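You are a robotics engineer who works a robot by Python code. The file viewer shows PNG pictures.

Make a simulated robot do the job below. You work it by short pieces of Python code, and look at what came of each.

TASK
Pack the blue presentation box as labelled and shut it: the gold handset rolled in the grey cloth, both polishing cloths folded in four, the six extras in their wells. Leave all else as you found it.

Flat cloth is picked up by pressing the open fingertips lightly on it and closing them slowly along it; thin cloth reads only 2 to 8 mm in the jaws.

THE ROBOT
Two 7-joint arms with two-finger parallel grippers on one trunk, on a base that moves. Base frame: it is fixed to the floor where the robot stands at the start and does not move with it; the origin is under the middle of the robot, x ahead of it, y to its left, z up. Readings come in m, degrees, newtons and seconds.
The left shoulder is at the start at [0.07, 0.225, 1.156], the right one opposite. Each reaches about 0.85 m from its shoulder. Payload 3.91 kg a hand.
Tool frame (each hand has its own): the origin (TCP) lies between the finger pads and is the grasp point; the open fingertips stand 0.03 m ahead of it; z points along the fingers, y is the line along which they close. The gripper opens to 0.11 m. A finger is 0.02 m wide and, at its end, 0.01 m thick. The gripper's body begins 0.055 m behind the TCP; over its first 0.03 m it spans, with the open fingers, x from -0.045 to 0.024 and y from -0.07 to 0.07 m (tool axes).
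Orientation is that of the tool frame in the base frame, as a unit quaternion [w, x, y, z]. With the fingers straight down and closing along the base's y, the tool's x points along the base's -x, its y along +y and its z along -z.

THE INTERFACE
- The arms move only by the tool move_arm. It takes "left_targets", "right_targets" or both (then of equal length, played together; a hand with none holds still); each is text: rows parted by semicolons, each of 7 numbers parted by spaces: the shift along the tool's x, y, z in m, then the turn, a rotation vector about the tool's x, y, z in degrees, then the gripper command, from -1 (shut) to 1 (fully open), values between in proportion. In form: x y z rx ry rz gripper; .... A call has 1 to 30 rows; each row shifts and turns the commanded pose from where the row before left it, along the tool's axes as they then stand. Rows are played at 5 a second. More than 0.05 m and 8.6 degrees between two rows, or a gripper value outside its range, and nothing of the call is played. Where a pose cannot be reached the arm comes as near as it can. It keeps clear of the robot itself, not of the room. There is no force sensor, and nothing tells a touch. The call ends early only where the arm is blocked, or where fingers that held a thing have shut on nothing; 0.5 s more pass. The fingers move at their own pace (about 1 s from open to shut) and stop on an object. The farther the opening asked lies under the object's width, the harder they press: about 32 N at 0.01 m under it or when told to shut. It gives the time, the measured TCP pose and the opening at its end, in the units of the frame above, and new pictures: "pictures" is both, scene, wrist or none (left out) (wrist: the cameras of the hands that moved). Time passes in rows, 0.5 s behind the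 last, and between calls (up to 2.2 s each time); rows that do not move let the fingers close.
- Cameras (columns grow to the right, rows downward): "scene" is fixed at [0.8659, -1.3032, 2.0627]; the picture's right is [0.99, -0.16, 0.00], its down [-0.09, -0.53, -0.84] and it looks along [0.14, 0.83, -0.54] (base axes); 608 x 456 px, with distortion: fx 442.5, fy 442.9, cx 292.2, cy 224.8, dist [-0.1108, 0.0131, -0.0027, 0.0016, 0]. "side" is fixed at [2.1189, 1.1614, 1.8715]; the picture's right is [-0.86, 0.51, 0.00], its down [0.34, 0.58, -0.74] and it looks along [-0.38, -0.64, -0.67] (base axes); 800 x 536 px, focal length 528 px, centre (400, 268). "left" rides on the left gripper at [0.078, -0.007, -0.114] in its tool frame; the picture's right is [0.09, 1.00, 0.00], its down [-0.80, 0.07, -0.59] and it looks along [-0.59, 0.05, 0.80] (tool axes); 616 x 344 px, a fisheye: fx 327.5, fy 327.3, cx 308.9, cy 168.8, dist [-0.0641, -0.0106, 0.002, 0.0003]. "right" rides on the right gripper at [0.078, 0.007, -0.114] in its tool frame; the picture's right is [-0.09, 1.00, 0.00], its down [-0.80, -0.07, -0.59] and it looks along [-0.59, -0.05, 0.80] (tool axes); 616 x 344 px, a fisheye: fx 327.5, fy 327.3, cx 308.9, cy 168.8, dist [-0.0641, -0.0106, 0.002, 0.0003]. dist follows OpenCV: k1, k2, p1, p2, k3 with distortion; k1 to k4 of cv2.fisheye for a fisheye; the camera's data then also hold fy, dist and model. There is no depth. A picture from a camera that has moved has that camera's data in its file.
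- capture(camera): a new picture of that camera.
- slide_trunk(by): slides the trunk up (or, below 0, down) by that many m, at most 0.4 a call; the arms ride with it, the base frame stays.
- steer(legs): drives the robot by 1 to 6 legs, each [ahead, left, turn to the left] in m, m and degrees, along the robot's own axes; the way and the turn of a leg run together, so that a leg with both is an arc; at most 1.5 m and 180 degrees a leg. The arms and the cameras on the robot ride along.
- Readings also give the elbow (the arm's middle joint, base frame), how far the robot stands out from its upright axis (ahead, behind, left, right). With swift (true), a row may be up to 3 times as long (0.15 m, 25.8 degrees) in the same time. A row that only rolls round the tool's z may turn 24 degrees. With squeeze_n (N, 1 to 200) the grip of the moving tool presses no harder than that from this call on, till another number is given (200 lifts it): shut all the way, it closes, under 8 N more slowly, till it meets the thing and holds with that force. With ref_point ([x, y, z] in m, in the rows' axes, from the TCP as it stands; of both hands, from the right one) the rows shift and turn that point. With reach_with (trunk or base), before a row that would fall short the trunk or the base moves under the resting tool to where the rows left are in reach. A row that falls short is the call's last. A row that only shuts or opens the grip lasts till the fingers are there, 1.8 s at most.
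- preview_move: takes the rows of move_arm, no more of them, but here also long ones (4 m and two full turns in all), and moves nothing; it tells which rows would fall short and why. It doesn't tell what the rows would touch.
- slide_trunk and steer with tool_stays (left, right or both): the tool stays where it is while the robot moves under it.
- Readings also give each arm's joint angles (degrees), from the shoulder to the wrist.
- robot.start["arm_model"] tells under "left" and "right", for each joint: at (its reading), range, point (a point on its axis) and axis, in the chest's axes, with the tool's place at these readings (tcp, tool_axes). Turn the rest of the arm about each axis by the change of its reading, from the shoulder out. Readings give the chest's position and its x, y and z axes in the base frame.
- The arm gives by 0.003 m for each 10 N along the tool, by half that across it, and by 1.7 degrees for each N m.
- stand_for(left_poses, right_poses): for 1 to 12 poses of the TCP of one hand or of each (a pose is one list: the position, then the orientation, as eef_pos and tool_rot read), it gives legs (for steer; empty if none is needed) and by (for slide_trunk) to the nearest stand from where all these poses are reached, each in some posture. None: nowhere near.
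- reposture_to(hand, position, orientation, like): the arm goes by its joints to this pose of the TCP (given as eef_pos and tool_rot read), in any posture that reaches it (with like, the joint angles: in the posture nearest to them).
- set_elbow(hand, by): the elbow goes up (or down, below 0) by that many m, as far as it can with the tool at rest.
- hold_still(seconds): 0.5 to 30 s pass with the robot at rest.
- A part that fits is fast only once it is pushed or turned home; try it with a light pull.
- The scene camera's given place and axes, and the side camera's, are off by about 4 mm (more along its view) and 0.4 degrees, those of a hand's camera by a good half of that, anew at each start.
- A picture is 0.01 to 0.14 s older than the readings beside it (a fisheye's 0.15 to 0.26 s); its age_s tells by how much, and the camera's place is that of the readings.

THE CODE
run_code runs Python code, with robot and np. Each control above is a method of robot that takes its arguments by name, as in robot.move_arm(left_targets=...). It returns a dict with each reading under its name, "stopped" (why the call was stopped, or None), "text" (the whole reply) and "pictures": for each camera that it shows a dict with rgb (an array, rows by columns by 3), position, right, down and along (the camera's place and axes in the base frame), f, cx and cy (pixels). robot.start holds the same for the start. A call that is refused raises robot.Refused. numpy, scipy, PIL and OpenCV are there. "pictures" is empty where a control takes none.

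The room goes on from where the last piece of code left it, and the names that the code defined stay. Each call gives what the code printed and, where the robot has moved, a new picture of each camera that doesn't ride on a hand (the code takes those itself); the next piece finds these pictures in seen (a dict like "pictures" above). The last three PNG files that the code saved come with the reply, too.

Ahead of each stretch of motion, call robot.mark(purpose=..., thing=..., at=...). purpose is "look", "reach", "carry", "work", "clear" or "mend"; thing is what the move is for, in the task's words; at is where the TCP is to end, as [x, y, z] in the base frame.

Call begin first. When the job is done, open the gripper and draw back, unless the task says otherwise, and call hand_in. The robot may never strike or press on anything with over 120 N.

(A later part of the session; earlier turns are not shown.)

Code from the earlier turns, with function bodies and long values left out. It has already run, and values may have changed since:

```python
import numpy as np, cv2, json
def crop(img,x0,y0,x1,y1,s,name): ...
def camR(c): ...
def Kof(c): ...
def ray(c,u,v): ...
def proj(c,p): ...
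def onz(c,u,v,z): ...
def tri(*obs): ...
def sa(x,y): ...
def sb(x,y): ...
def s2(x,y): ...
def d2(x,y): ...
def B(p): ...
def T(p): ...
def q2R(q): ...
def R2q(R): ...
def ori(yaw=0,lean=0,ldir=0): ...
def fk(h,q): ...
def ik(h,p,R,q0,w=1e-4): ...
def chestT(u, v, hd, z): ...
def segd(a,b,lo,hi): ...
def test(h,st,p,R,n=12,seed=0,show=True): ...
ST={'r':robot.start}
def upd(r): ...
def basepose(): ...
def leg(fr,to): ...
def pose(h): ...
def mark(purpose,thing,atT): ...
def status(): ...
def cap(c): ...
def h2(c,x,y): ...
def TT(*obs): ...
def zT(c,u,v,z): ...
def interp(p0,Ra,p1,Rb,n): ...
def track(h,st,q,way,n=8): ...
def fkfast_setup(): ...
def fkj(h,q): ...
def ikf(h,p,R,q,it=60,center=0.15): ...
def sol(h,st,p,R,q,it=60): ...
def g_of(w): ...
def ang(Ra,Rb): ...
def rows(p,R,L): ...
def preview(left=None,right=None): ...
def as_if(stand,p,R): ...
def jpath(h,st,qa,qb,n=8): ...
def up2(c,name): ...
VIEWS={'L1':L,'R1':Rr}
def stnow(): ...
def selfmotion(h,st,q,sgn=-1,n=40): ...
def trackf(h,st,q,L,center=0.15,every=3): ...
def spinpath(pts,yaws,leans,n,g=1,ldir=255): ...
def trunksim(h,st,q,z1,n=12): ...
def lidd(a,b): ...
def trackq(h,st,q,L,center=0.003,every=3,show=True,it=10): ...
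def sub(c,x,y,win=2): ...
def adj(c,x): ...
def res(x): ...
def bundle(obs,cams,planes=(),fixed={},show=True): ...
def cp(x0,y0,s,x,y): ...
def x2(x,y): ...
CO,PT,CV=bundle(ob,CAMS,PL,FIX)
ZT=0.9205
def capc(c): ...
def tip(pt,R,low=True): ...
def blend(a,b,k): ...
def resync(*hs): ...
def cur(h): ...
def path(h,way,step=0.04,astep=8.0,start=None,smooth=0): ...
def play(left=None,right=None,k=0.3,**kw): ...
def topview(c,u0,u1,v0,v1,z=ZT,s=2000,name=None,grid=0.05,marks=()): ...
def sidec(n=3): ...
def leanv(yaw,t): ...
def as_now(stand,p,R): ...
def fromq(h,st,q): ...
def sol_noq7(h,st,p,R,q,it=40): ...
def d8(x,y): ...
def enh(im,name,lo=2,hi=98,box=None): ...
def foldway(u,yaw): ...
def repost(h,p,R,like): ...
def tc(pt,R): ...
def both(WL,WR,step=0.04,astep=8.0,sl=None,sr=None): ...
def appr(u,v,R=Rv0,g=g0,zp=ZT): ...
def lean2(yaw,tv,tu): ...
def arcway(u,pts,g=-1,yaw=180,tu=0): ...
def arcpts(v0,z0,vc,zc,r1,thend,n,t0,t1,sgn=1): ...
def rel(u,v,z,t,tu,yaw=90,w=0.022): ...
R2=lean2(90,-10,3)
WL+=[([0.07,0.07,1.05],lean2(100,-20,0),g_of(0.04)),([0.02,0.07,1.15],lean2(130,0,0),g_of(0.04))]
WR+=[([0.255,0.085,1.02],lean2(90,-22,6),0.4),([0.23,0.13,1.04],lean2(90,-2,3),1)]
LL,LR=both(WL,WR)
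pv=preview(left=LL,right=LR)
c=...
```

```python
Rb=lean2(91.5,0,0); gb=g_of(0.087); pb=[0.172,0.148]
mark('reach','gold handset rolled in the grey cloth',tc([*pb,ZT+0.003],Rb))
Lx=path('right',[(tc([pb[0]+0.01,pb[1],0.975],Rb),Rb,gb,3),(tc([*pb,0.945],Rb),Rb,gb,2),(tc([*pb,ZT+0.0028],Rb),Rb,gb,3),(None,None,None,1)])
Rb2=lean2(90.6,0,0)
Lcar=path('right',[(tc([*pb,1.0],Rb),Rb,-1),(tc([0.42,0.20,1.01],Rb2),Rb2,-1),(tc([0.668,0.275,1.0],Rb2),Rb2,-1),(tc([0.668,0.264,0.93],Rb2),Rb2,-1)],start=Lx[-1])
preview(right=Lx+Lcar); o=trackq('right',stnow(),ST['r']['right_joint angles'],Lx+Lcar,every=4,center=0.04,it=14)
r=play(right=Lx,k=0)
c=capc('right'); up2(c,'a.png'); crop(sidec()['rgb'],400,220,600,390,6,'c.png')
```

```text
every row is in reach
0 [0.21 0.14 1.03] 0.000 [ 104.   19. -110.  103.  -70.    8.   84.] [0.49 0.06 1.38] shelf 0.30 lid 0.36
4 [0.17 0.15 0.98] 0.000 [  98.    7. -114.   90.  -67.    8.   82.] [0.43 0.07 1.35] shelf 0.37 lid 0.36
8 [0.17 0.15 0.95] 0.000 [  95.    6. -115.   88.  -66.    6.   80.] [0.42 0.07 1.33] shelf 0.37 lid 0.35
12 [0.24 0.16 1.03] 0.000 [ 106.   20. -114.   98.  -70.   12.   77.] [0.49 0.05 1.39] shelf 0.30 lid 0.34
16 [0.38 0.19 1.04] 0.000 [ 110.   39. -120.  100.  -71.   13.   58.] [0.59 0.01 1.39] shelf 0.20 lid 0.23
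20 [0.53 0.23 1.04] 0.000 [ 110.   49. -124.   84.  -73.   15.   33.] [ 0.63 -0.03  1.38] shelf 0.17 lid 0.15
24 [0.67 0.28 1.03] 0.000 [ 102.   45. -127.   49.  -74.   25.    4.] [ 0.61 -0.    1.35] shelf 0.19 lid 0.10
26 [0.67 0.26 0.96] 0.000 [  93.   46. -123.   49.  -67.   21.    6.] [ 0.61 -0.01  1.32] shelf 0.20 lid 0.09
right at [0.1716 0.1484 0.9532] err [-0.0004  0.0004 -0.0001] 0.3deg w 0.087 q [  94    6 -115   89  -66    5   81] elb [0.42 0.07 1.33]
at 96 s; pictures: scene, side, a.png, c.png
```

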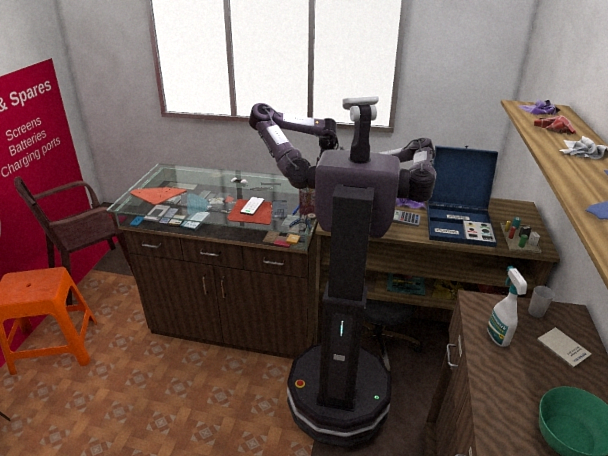

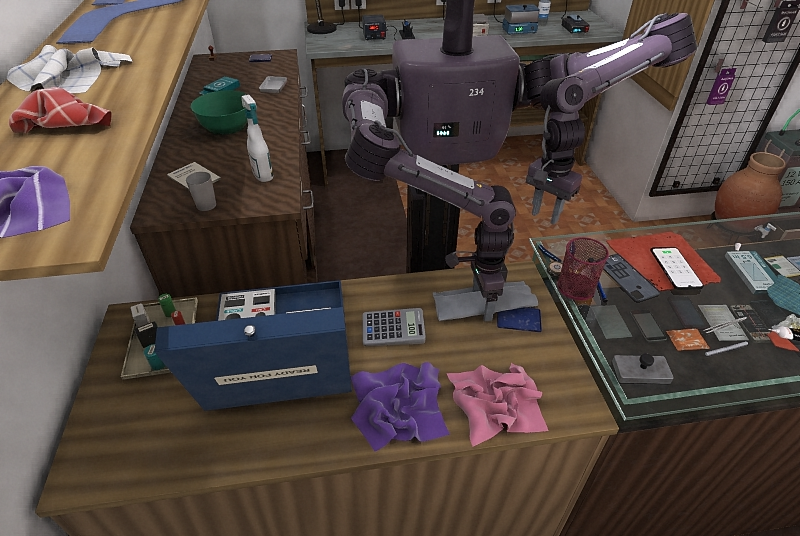

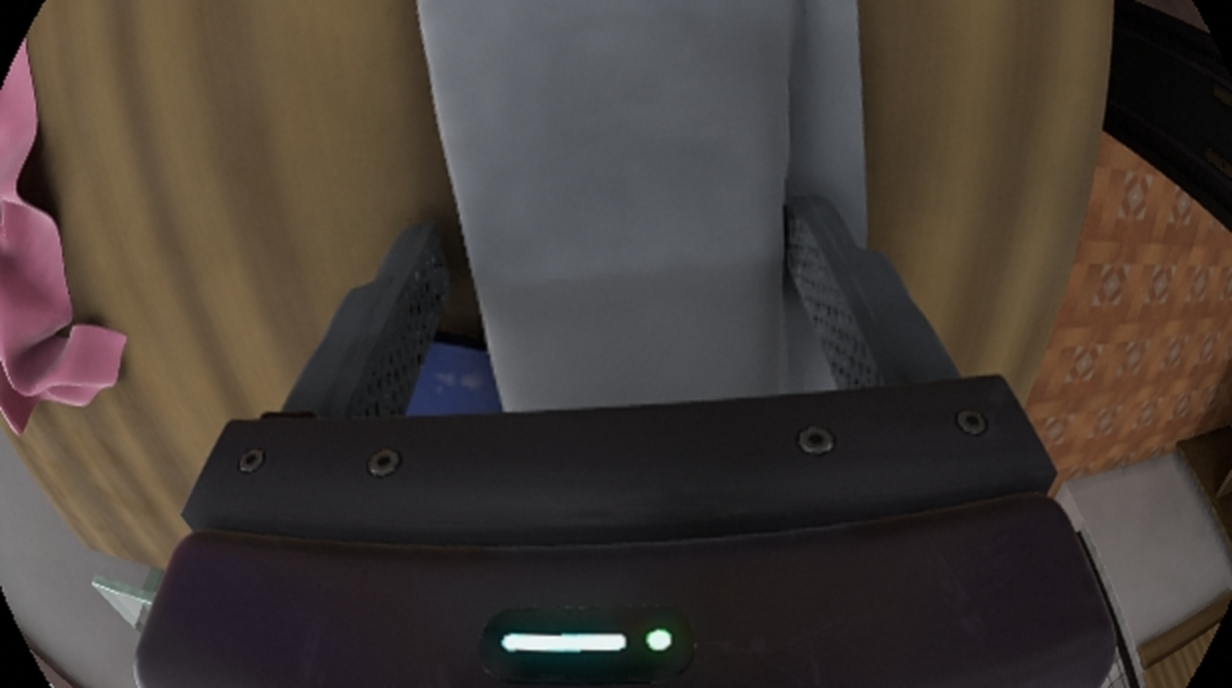

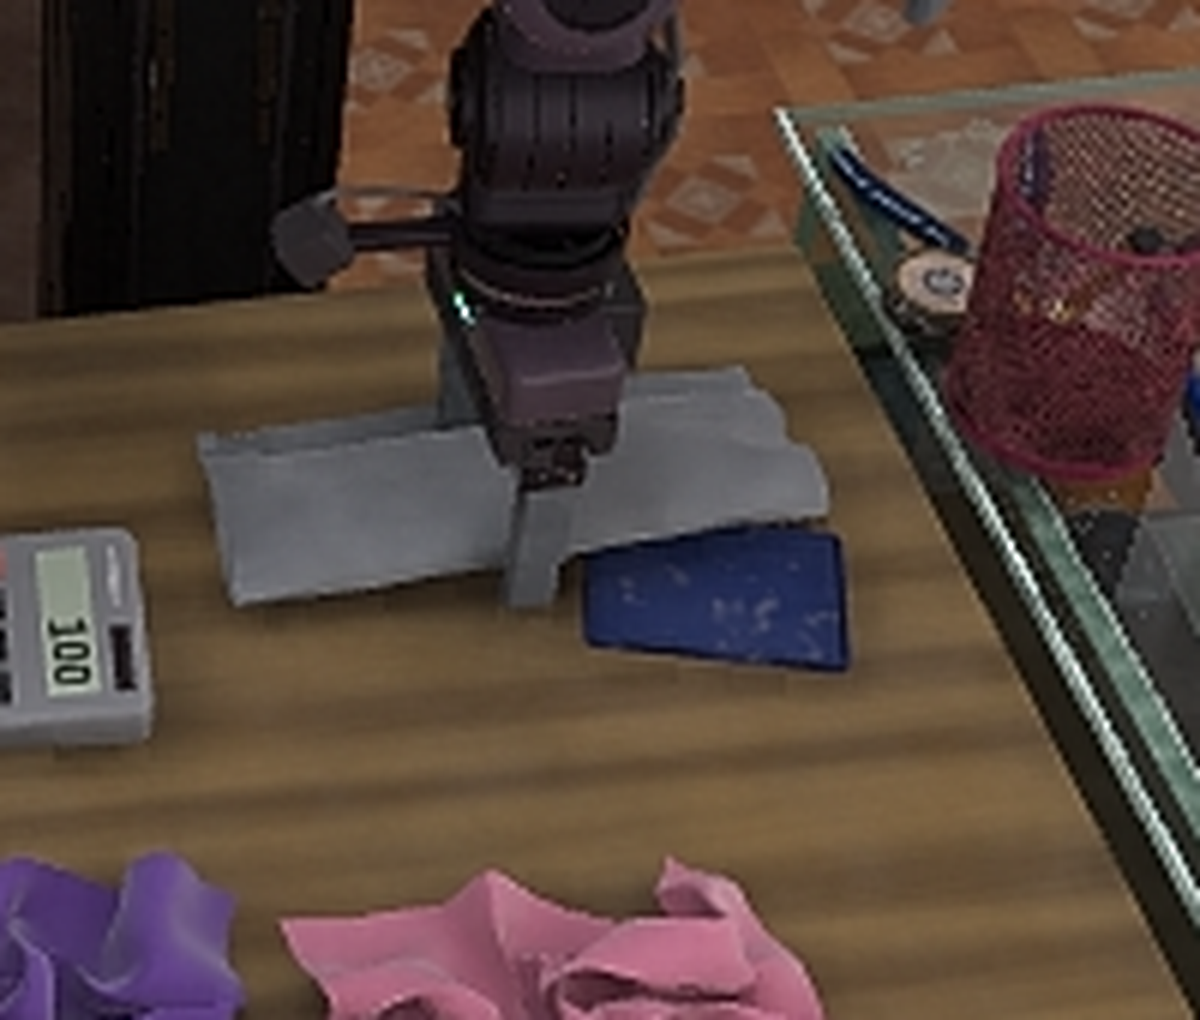

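```python
Lx=path('right',[(tc([pb[0],pb[1]+0.001,ZT+0.0028],Rb),Rb,g_of(0.06),3),(None,None,-1,1),(None,None,None,1)])
r=play(right=Lx,k=0,squeeze_n=25)
w=r['right_width']
if 0.066<w<0.082:
    mark('carry','gold handset rolled in the grey cloth',[0.668,0.264,0.96])
    Lx=path('right',[(tc([pb[0],pb[1],0.935],Rb),Rb,-1,1),(tc([pb[0]+0.005,pb[1],0.96],Rb),Rb,-1,1),(tc([0.20,0.15,0.99],Rb),Rb,-1,2)])
    r=play(right=Lx,k=0.3)
c=capc('right'); up2(c,'a.png'); crop(sidec()['rgb'],380,200,600,390,6,'c.png'); up2(capc('left'),'b.png')
```

```text
right at [0.1723 0.1489 0.9534] err [ 0.0003 -0.0001  0.0001] 0.2deg w 0.0722 q [  94    7 -115   89  -66    5   81] elb [0.43 0.07 1.33]
right at [0.2003 0.1505 1.0199] err [ 0.0003  0.0005 -0.0001] 0.1deg w 0.0722 q [ 101   14 -110   97  -72    9   81] elb [0.46 0.06 1.37]
at 99 s; pictures: scene, side, a.png, c.png, b.png
```

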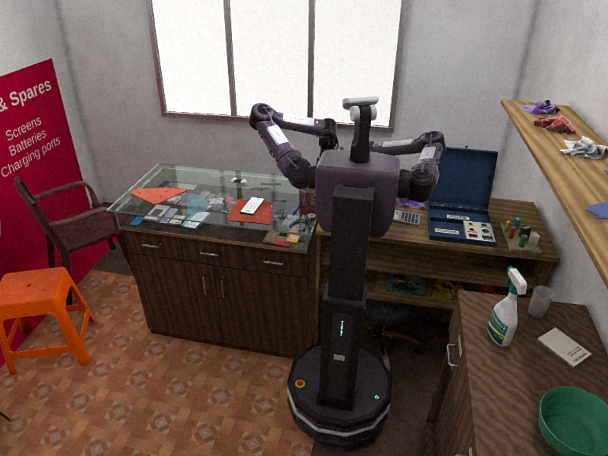

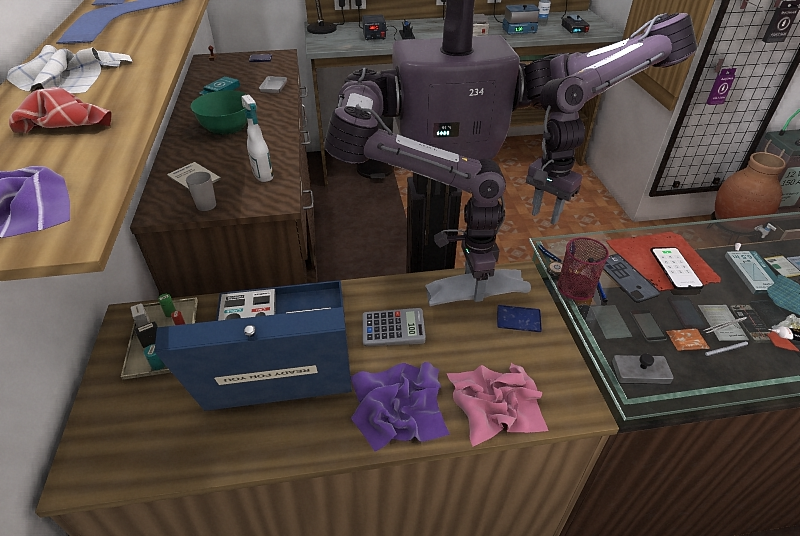

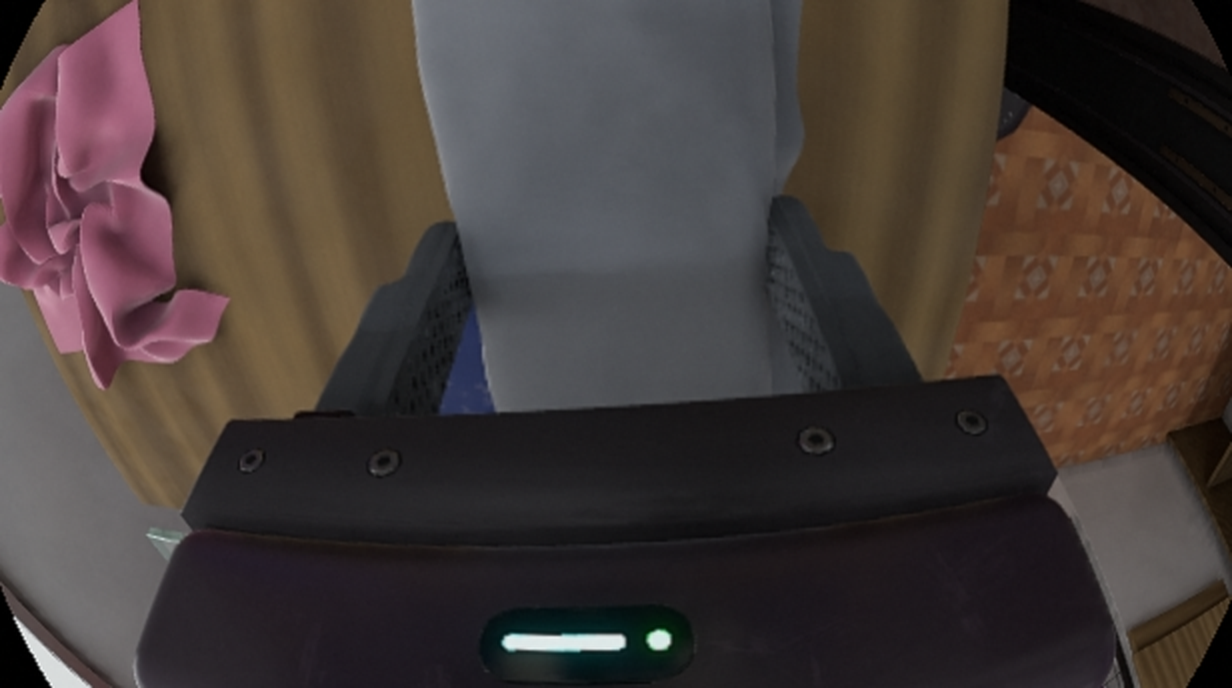

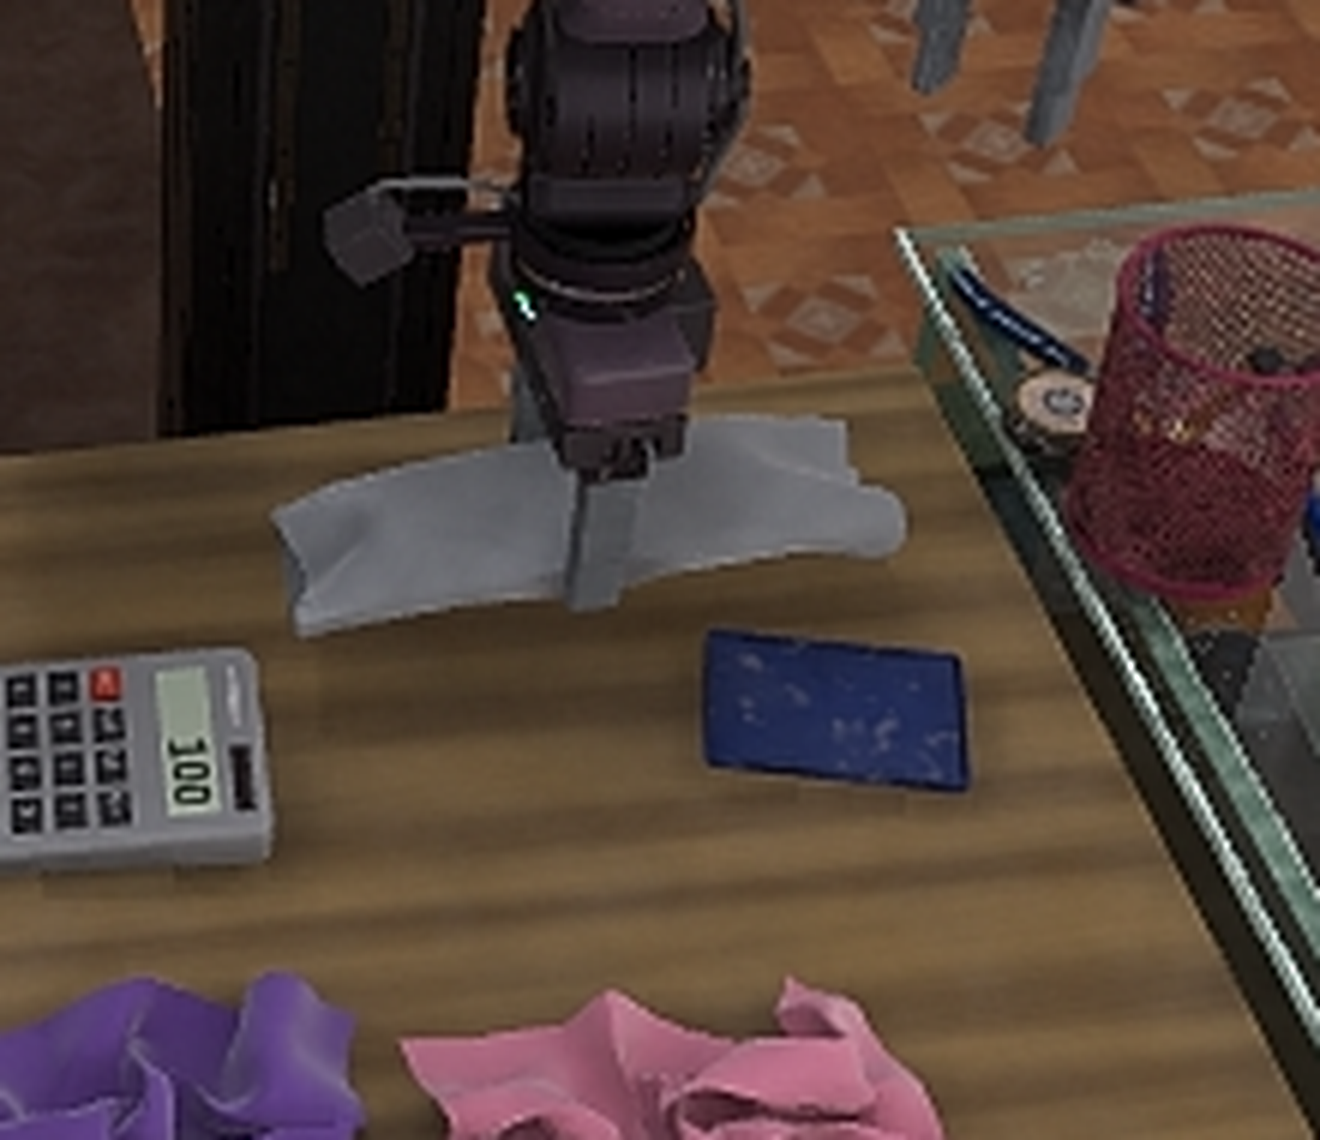

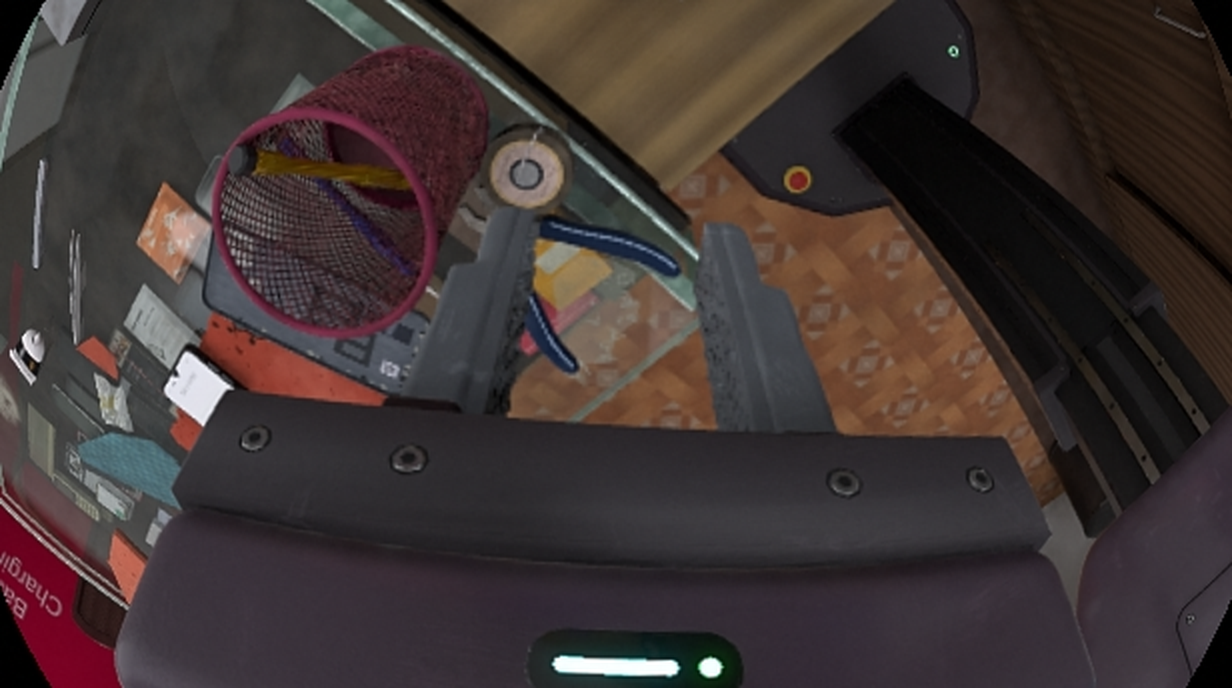

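```python
Lcar=path('right',[(tc([0.30,0.17,1.005],Rb),Rb,-1),(tc([0.60,0.255,1.0],Rb2),Rb2,-1),(tc([0.668,0.269,0.985],Rb2),Rb2,-1,3),(tc([0.669,0.269,0.968],Rb2),Rb2,-1,1),(None,None,None,1)],smooth=1)
pv=preview(right=Lcar)
if 'every row' in pv['text']:
    r=play(right=Lcar,k=0.7)
    c=capc('right'); up2(c,'a.png'); crop(cap('scene')['rgb'],400,130,540,260,8,'c.png'); topview(c,0.49,0.85,0.12,0.38,z=0.948,s=3000,name='b.png',grid=0.02)
```

```text
every row is in reach
right at [0.6692 0.268  0.9983] err [ 0.0002 -0.001   0.0003] 0.2deg w 0.0722 q [ 100   48 -126   54  -70   22    7] elb [ 0.62 -0.01  1.34]
at 104 s; pictures: scene, side, a.png, c.png, b.png
```

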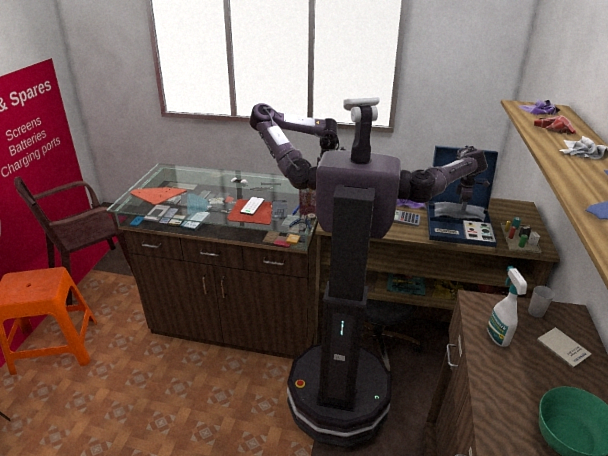

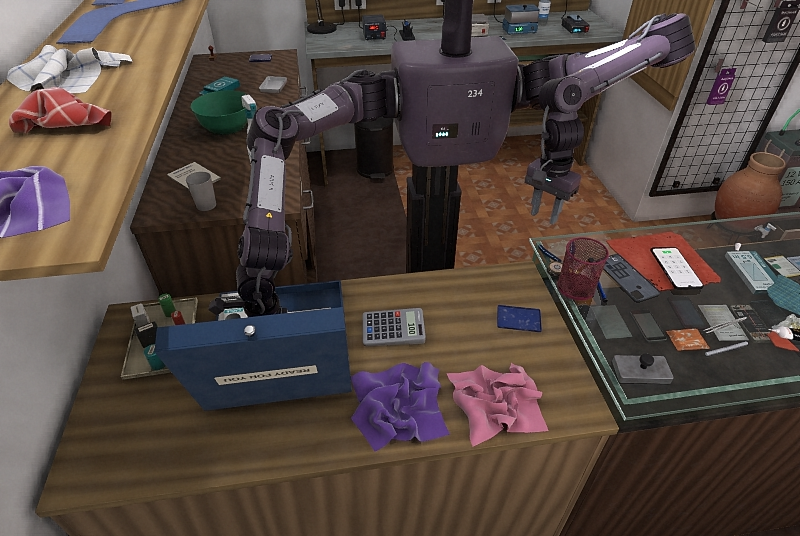

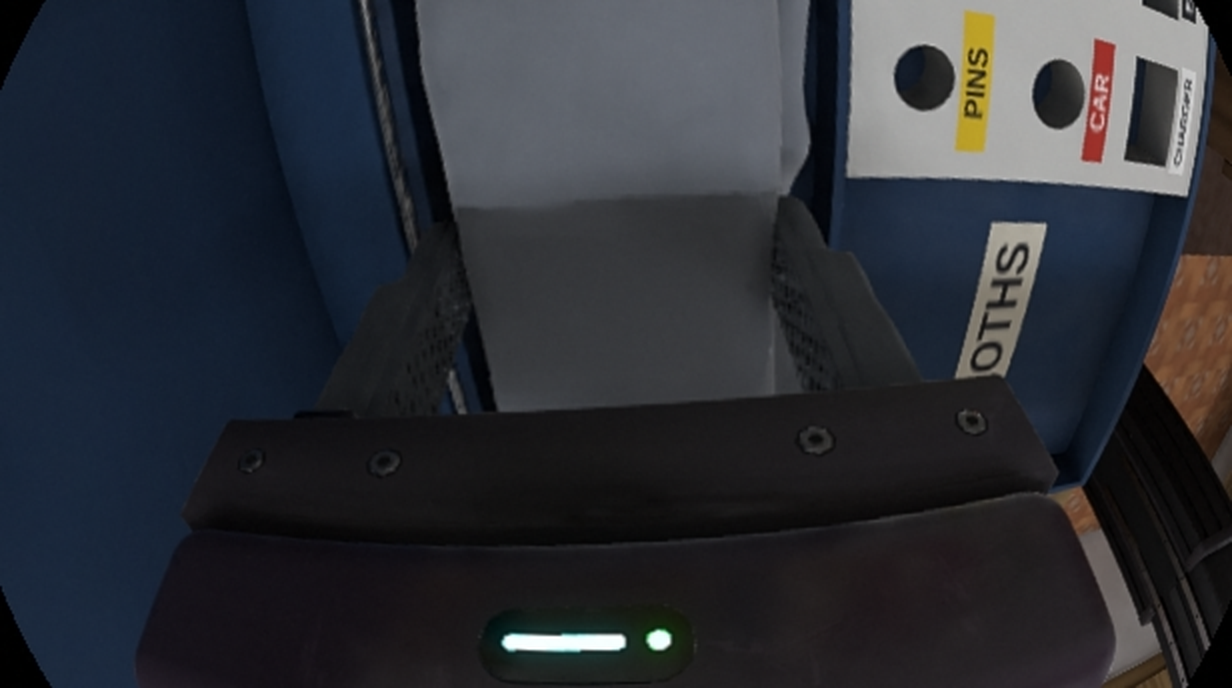

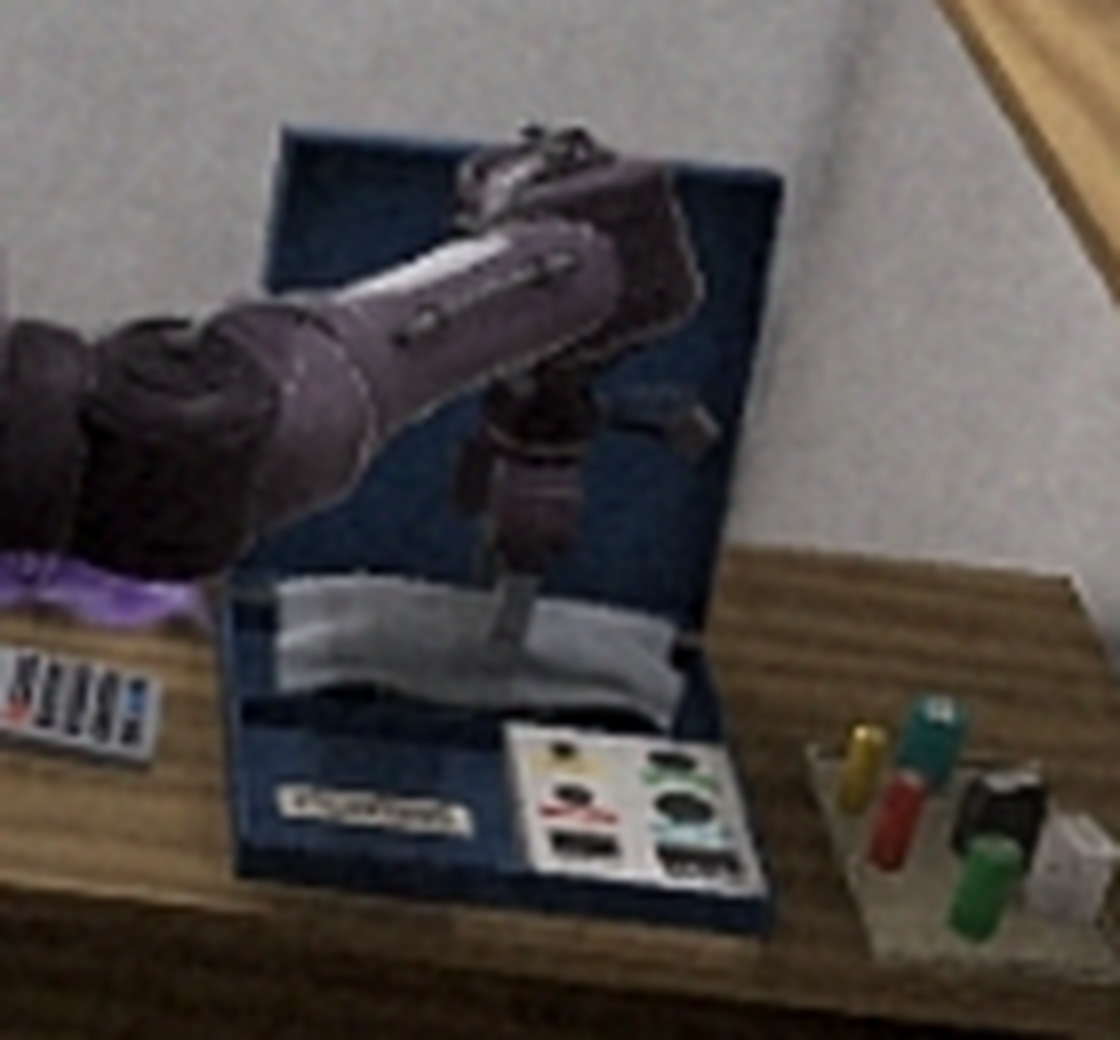

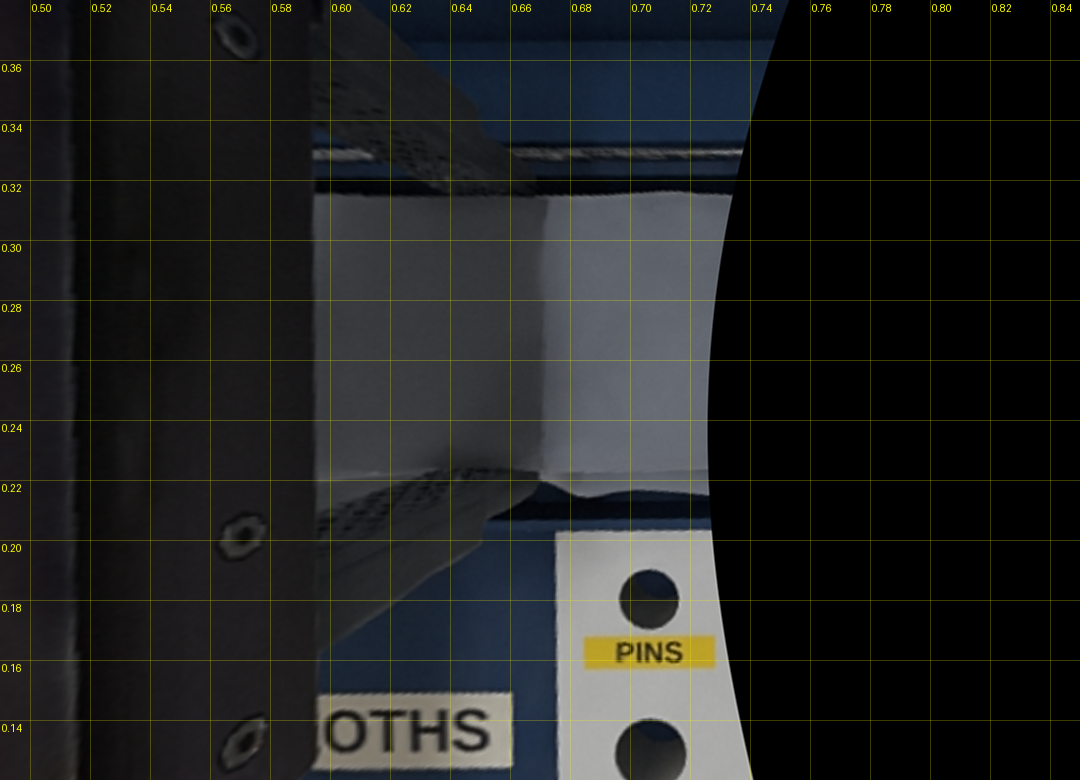

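```python
VIEWS['R9']=c
Ld=path('right',[(tc([0.665,0.270,0.950],Rb2),Rb2,-1,2),(tc([0.665,0.262,0.937],Rb2),Rb2,-1,2),(tc([0.665,0.261,0.9312],Rb2),Rb2,-1,2),(None,None,g_of(0.084),1),(None,None,None,1)])
r=play(right=Ld,k=0)
mark('clear','gold handset rolled in the grey cloth',[0.62,0.22,1.07])
Lu=path('right',[(tc([0.665,0.261,0.965],Rb2),Rb2,g_of(0.084),2),([0.63,0.24,1.07],lean2(110,-3,0),g_of(0.07)),(None,None,None,1)])
r=play(right=Lu,k=0.3)
c=capc('right'); up2(c,'a.png'); crop(cap('scene')['rgb'],400,130,540,260,8,'c.png'); Dc=sidec(); topview(Dc,0.0,0.56,0.2,0.55,s=2800,name='b.png')
```

```text
right at [0.6648 0.2613 0.9618] err [-0.0002  0.0003  0.0006] 0.2deg w 0.0842 q [  96   49 -125   55  -66   20    9] elb [ 0.62 -0.01  1.32]
right at [0.6296 0.2396 1.0703] err [-0.0004 -0.0004  0.0003] 0.1deg w 0.0702 q [ 115   58 -126   76  -76   15   -3] elb [ 0.65 -0.06  1.38]
at 107 s; pictures: scene, side, a.png, c.png, b.png
```

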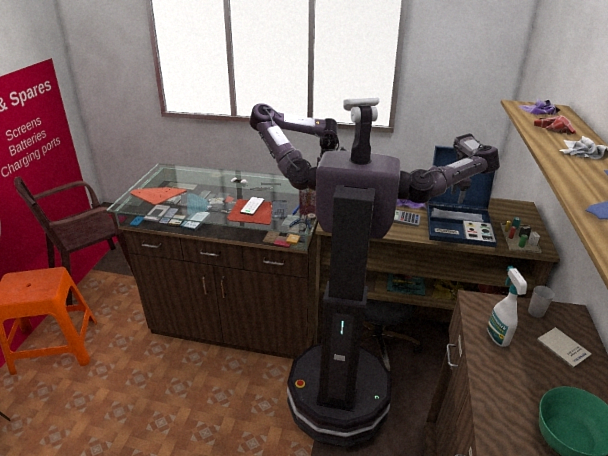

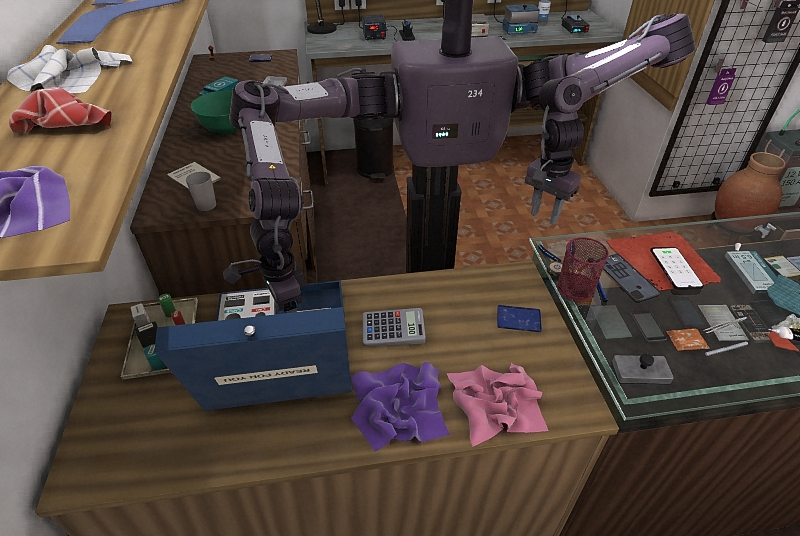

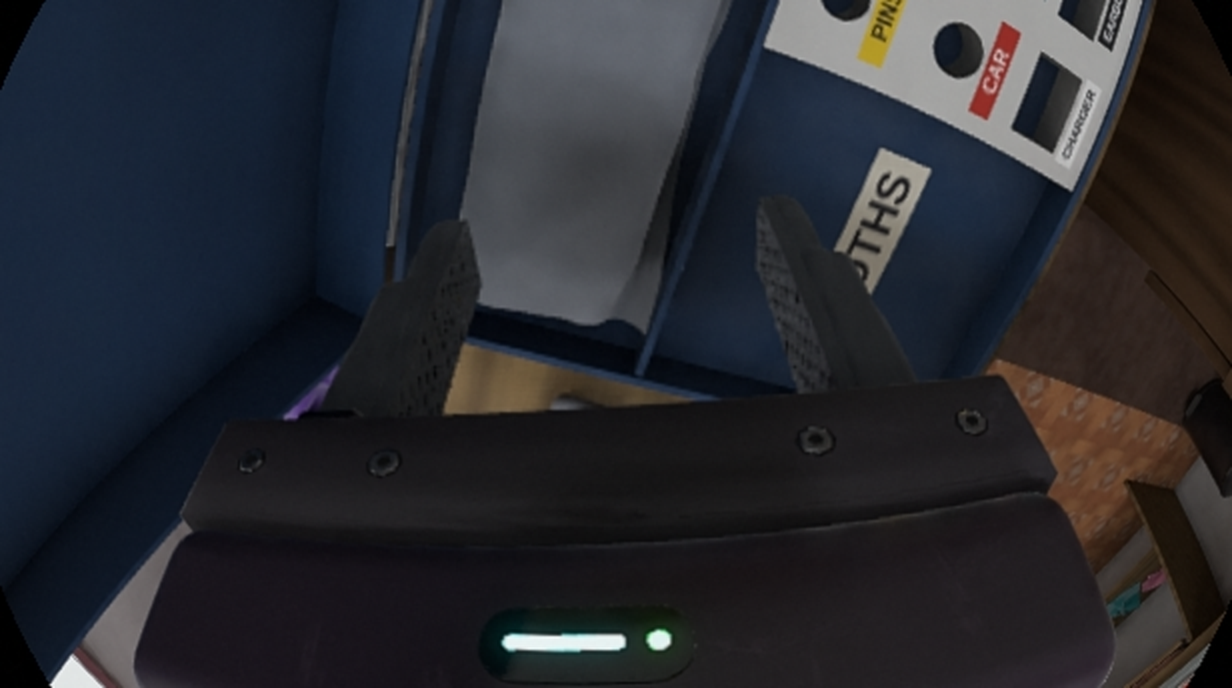

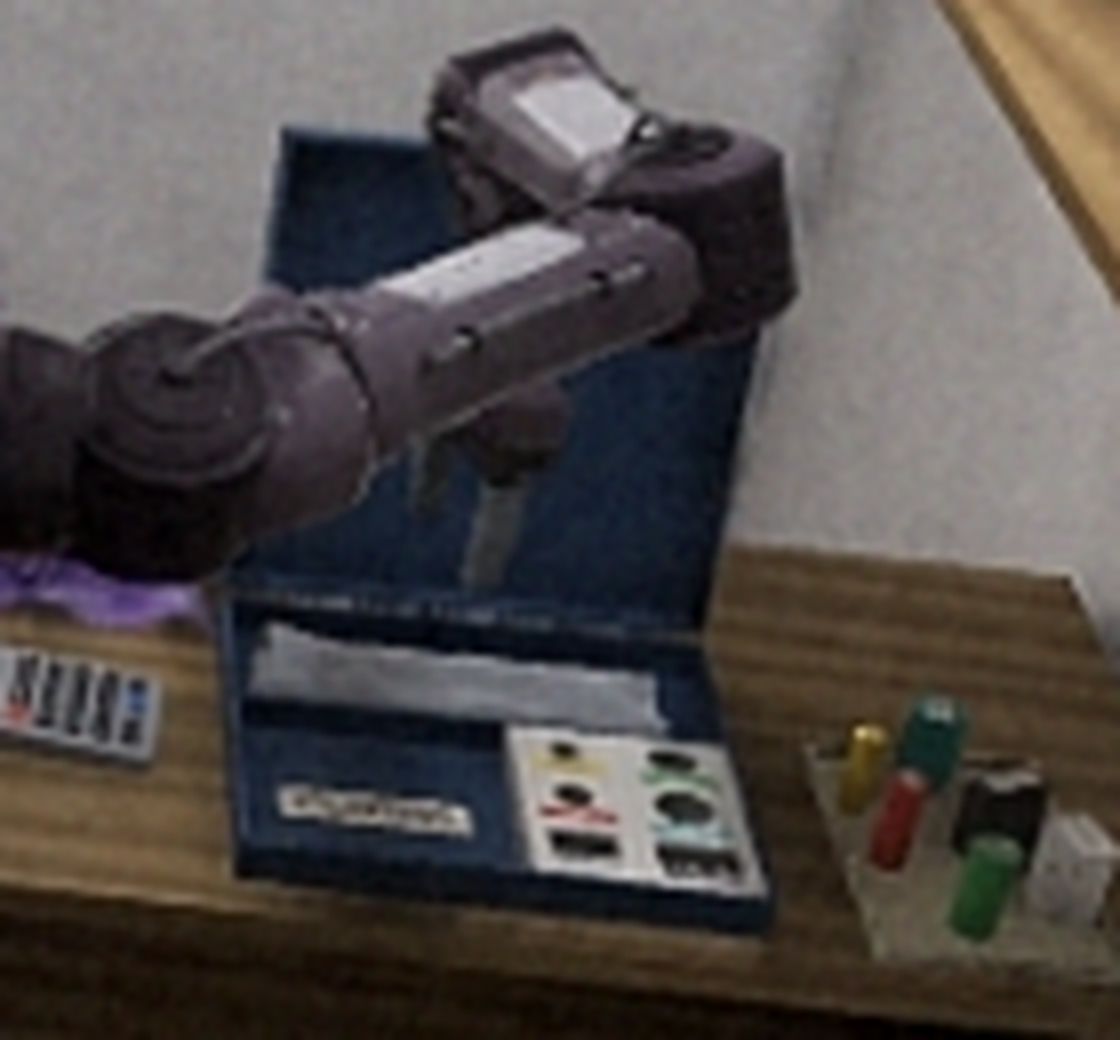

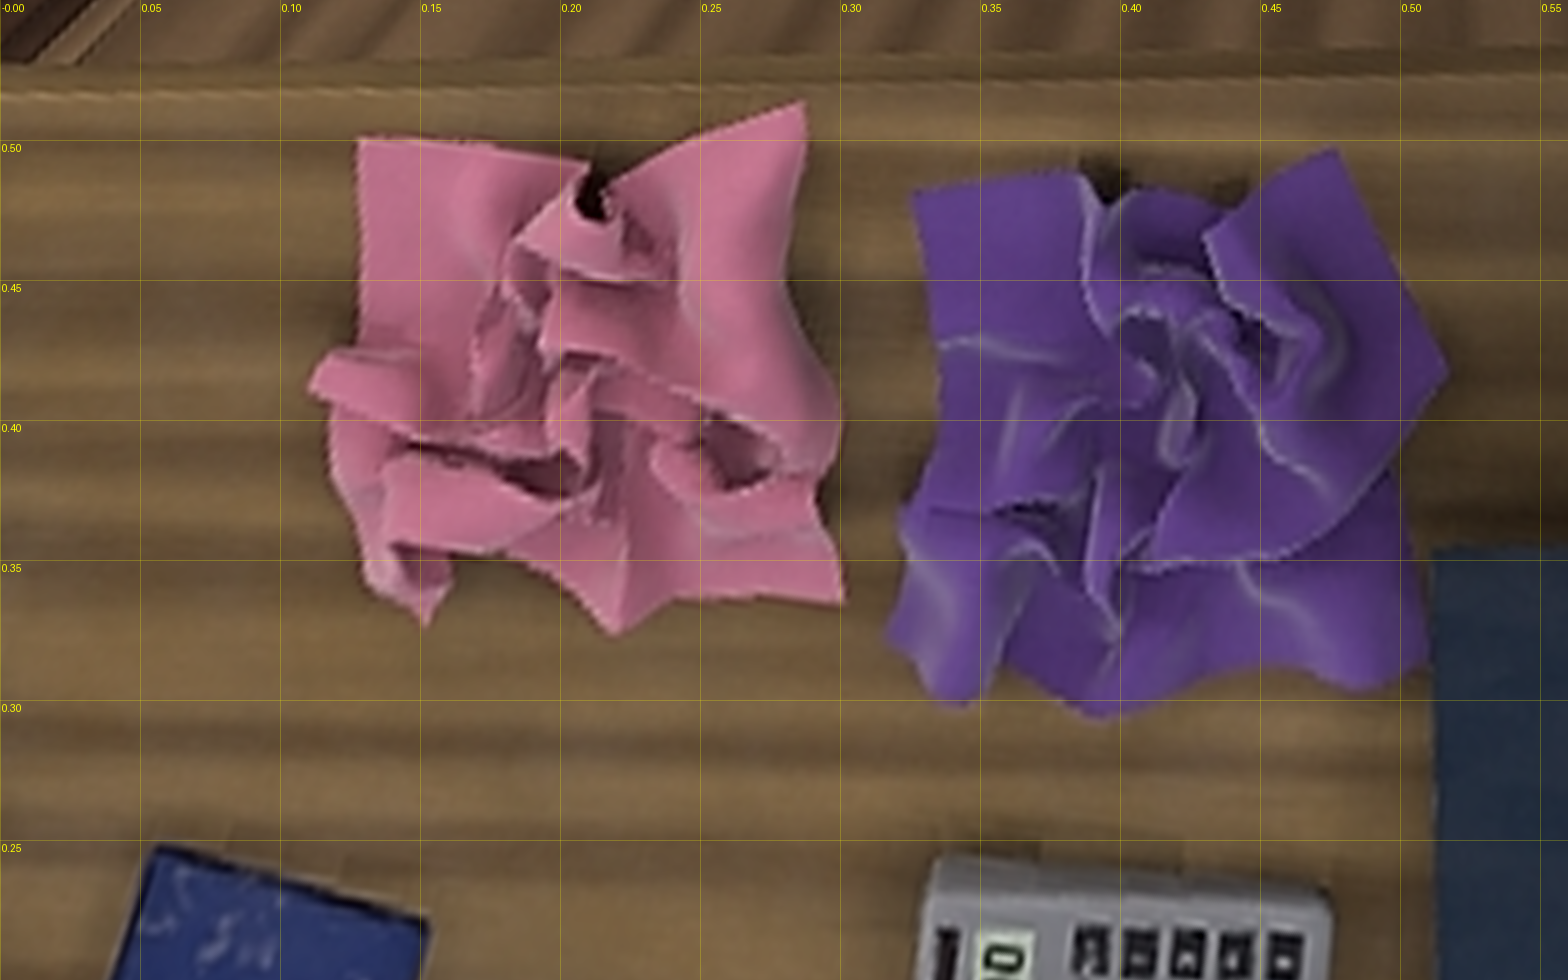

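```python
mark('reach','pink polishing cloth',[0.295,0.345,0.95])
g1=g_of(0.036)
WL=[([0.06,0.17,1.12],lean2(110,-5,0),g1),([0.115,0.315,1.04],lean2(90,-8,-3),g1),(None,None,None,1)]
WR=[([0.45,0.25,1.07],lean2(98,-5,3),g1),([0.315,0.325,1.04],lean2(90,-8,6),g1),(None,None,None,1)]
LL,LR=both(WL,WR,step=0.045); pv=preview(left=LL,right=LR)
if 'every row' in pv['text']:
    r=play(LL,LR,k=0.7)
    c=capc('right'); cl=capc('left'); Dc=sidec(); up2(c,'a.png'); up2(cl,'b.png'); crop(Dc['rgb'],420,330,570,460,8,'c.png')
```

```text
every row is in reach
left at [0.1152 0.3148 1.0392] err [ 0.0002 -0.0002 -0.0008] 0.3deg w 0.0367 q [ 109    9 -127   71  -56   22 -115] elb [-0.07  0.06  1.4 ]
right at [0.3154 0.3254 1.0398] err [ 0.0004  0.0004 -0.0002] 0.4deg w 0.0351 q [ 100   23 -111   70  -67   12   49] elb [0.51 0.05 1.36]
at 110 s; pictures: scene, side, a.png, b.png, c.png
```

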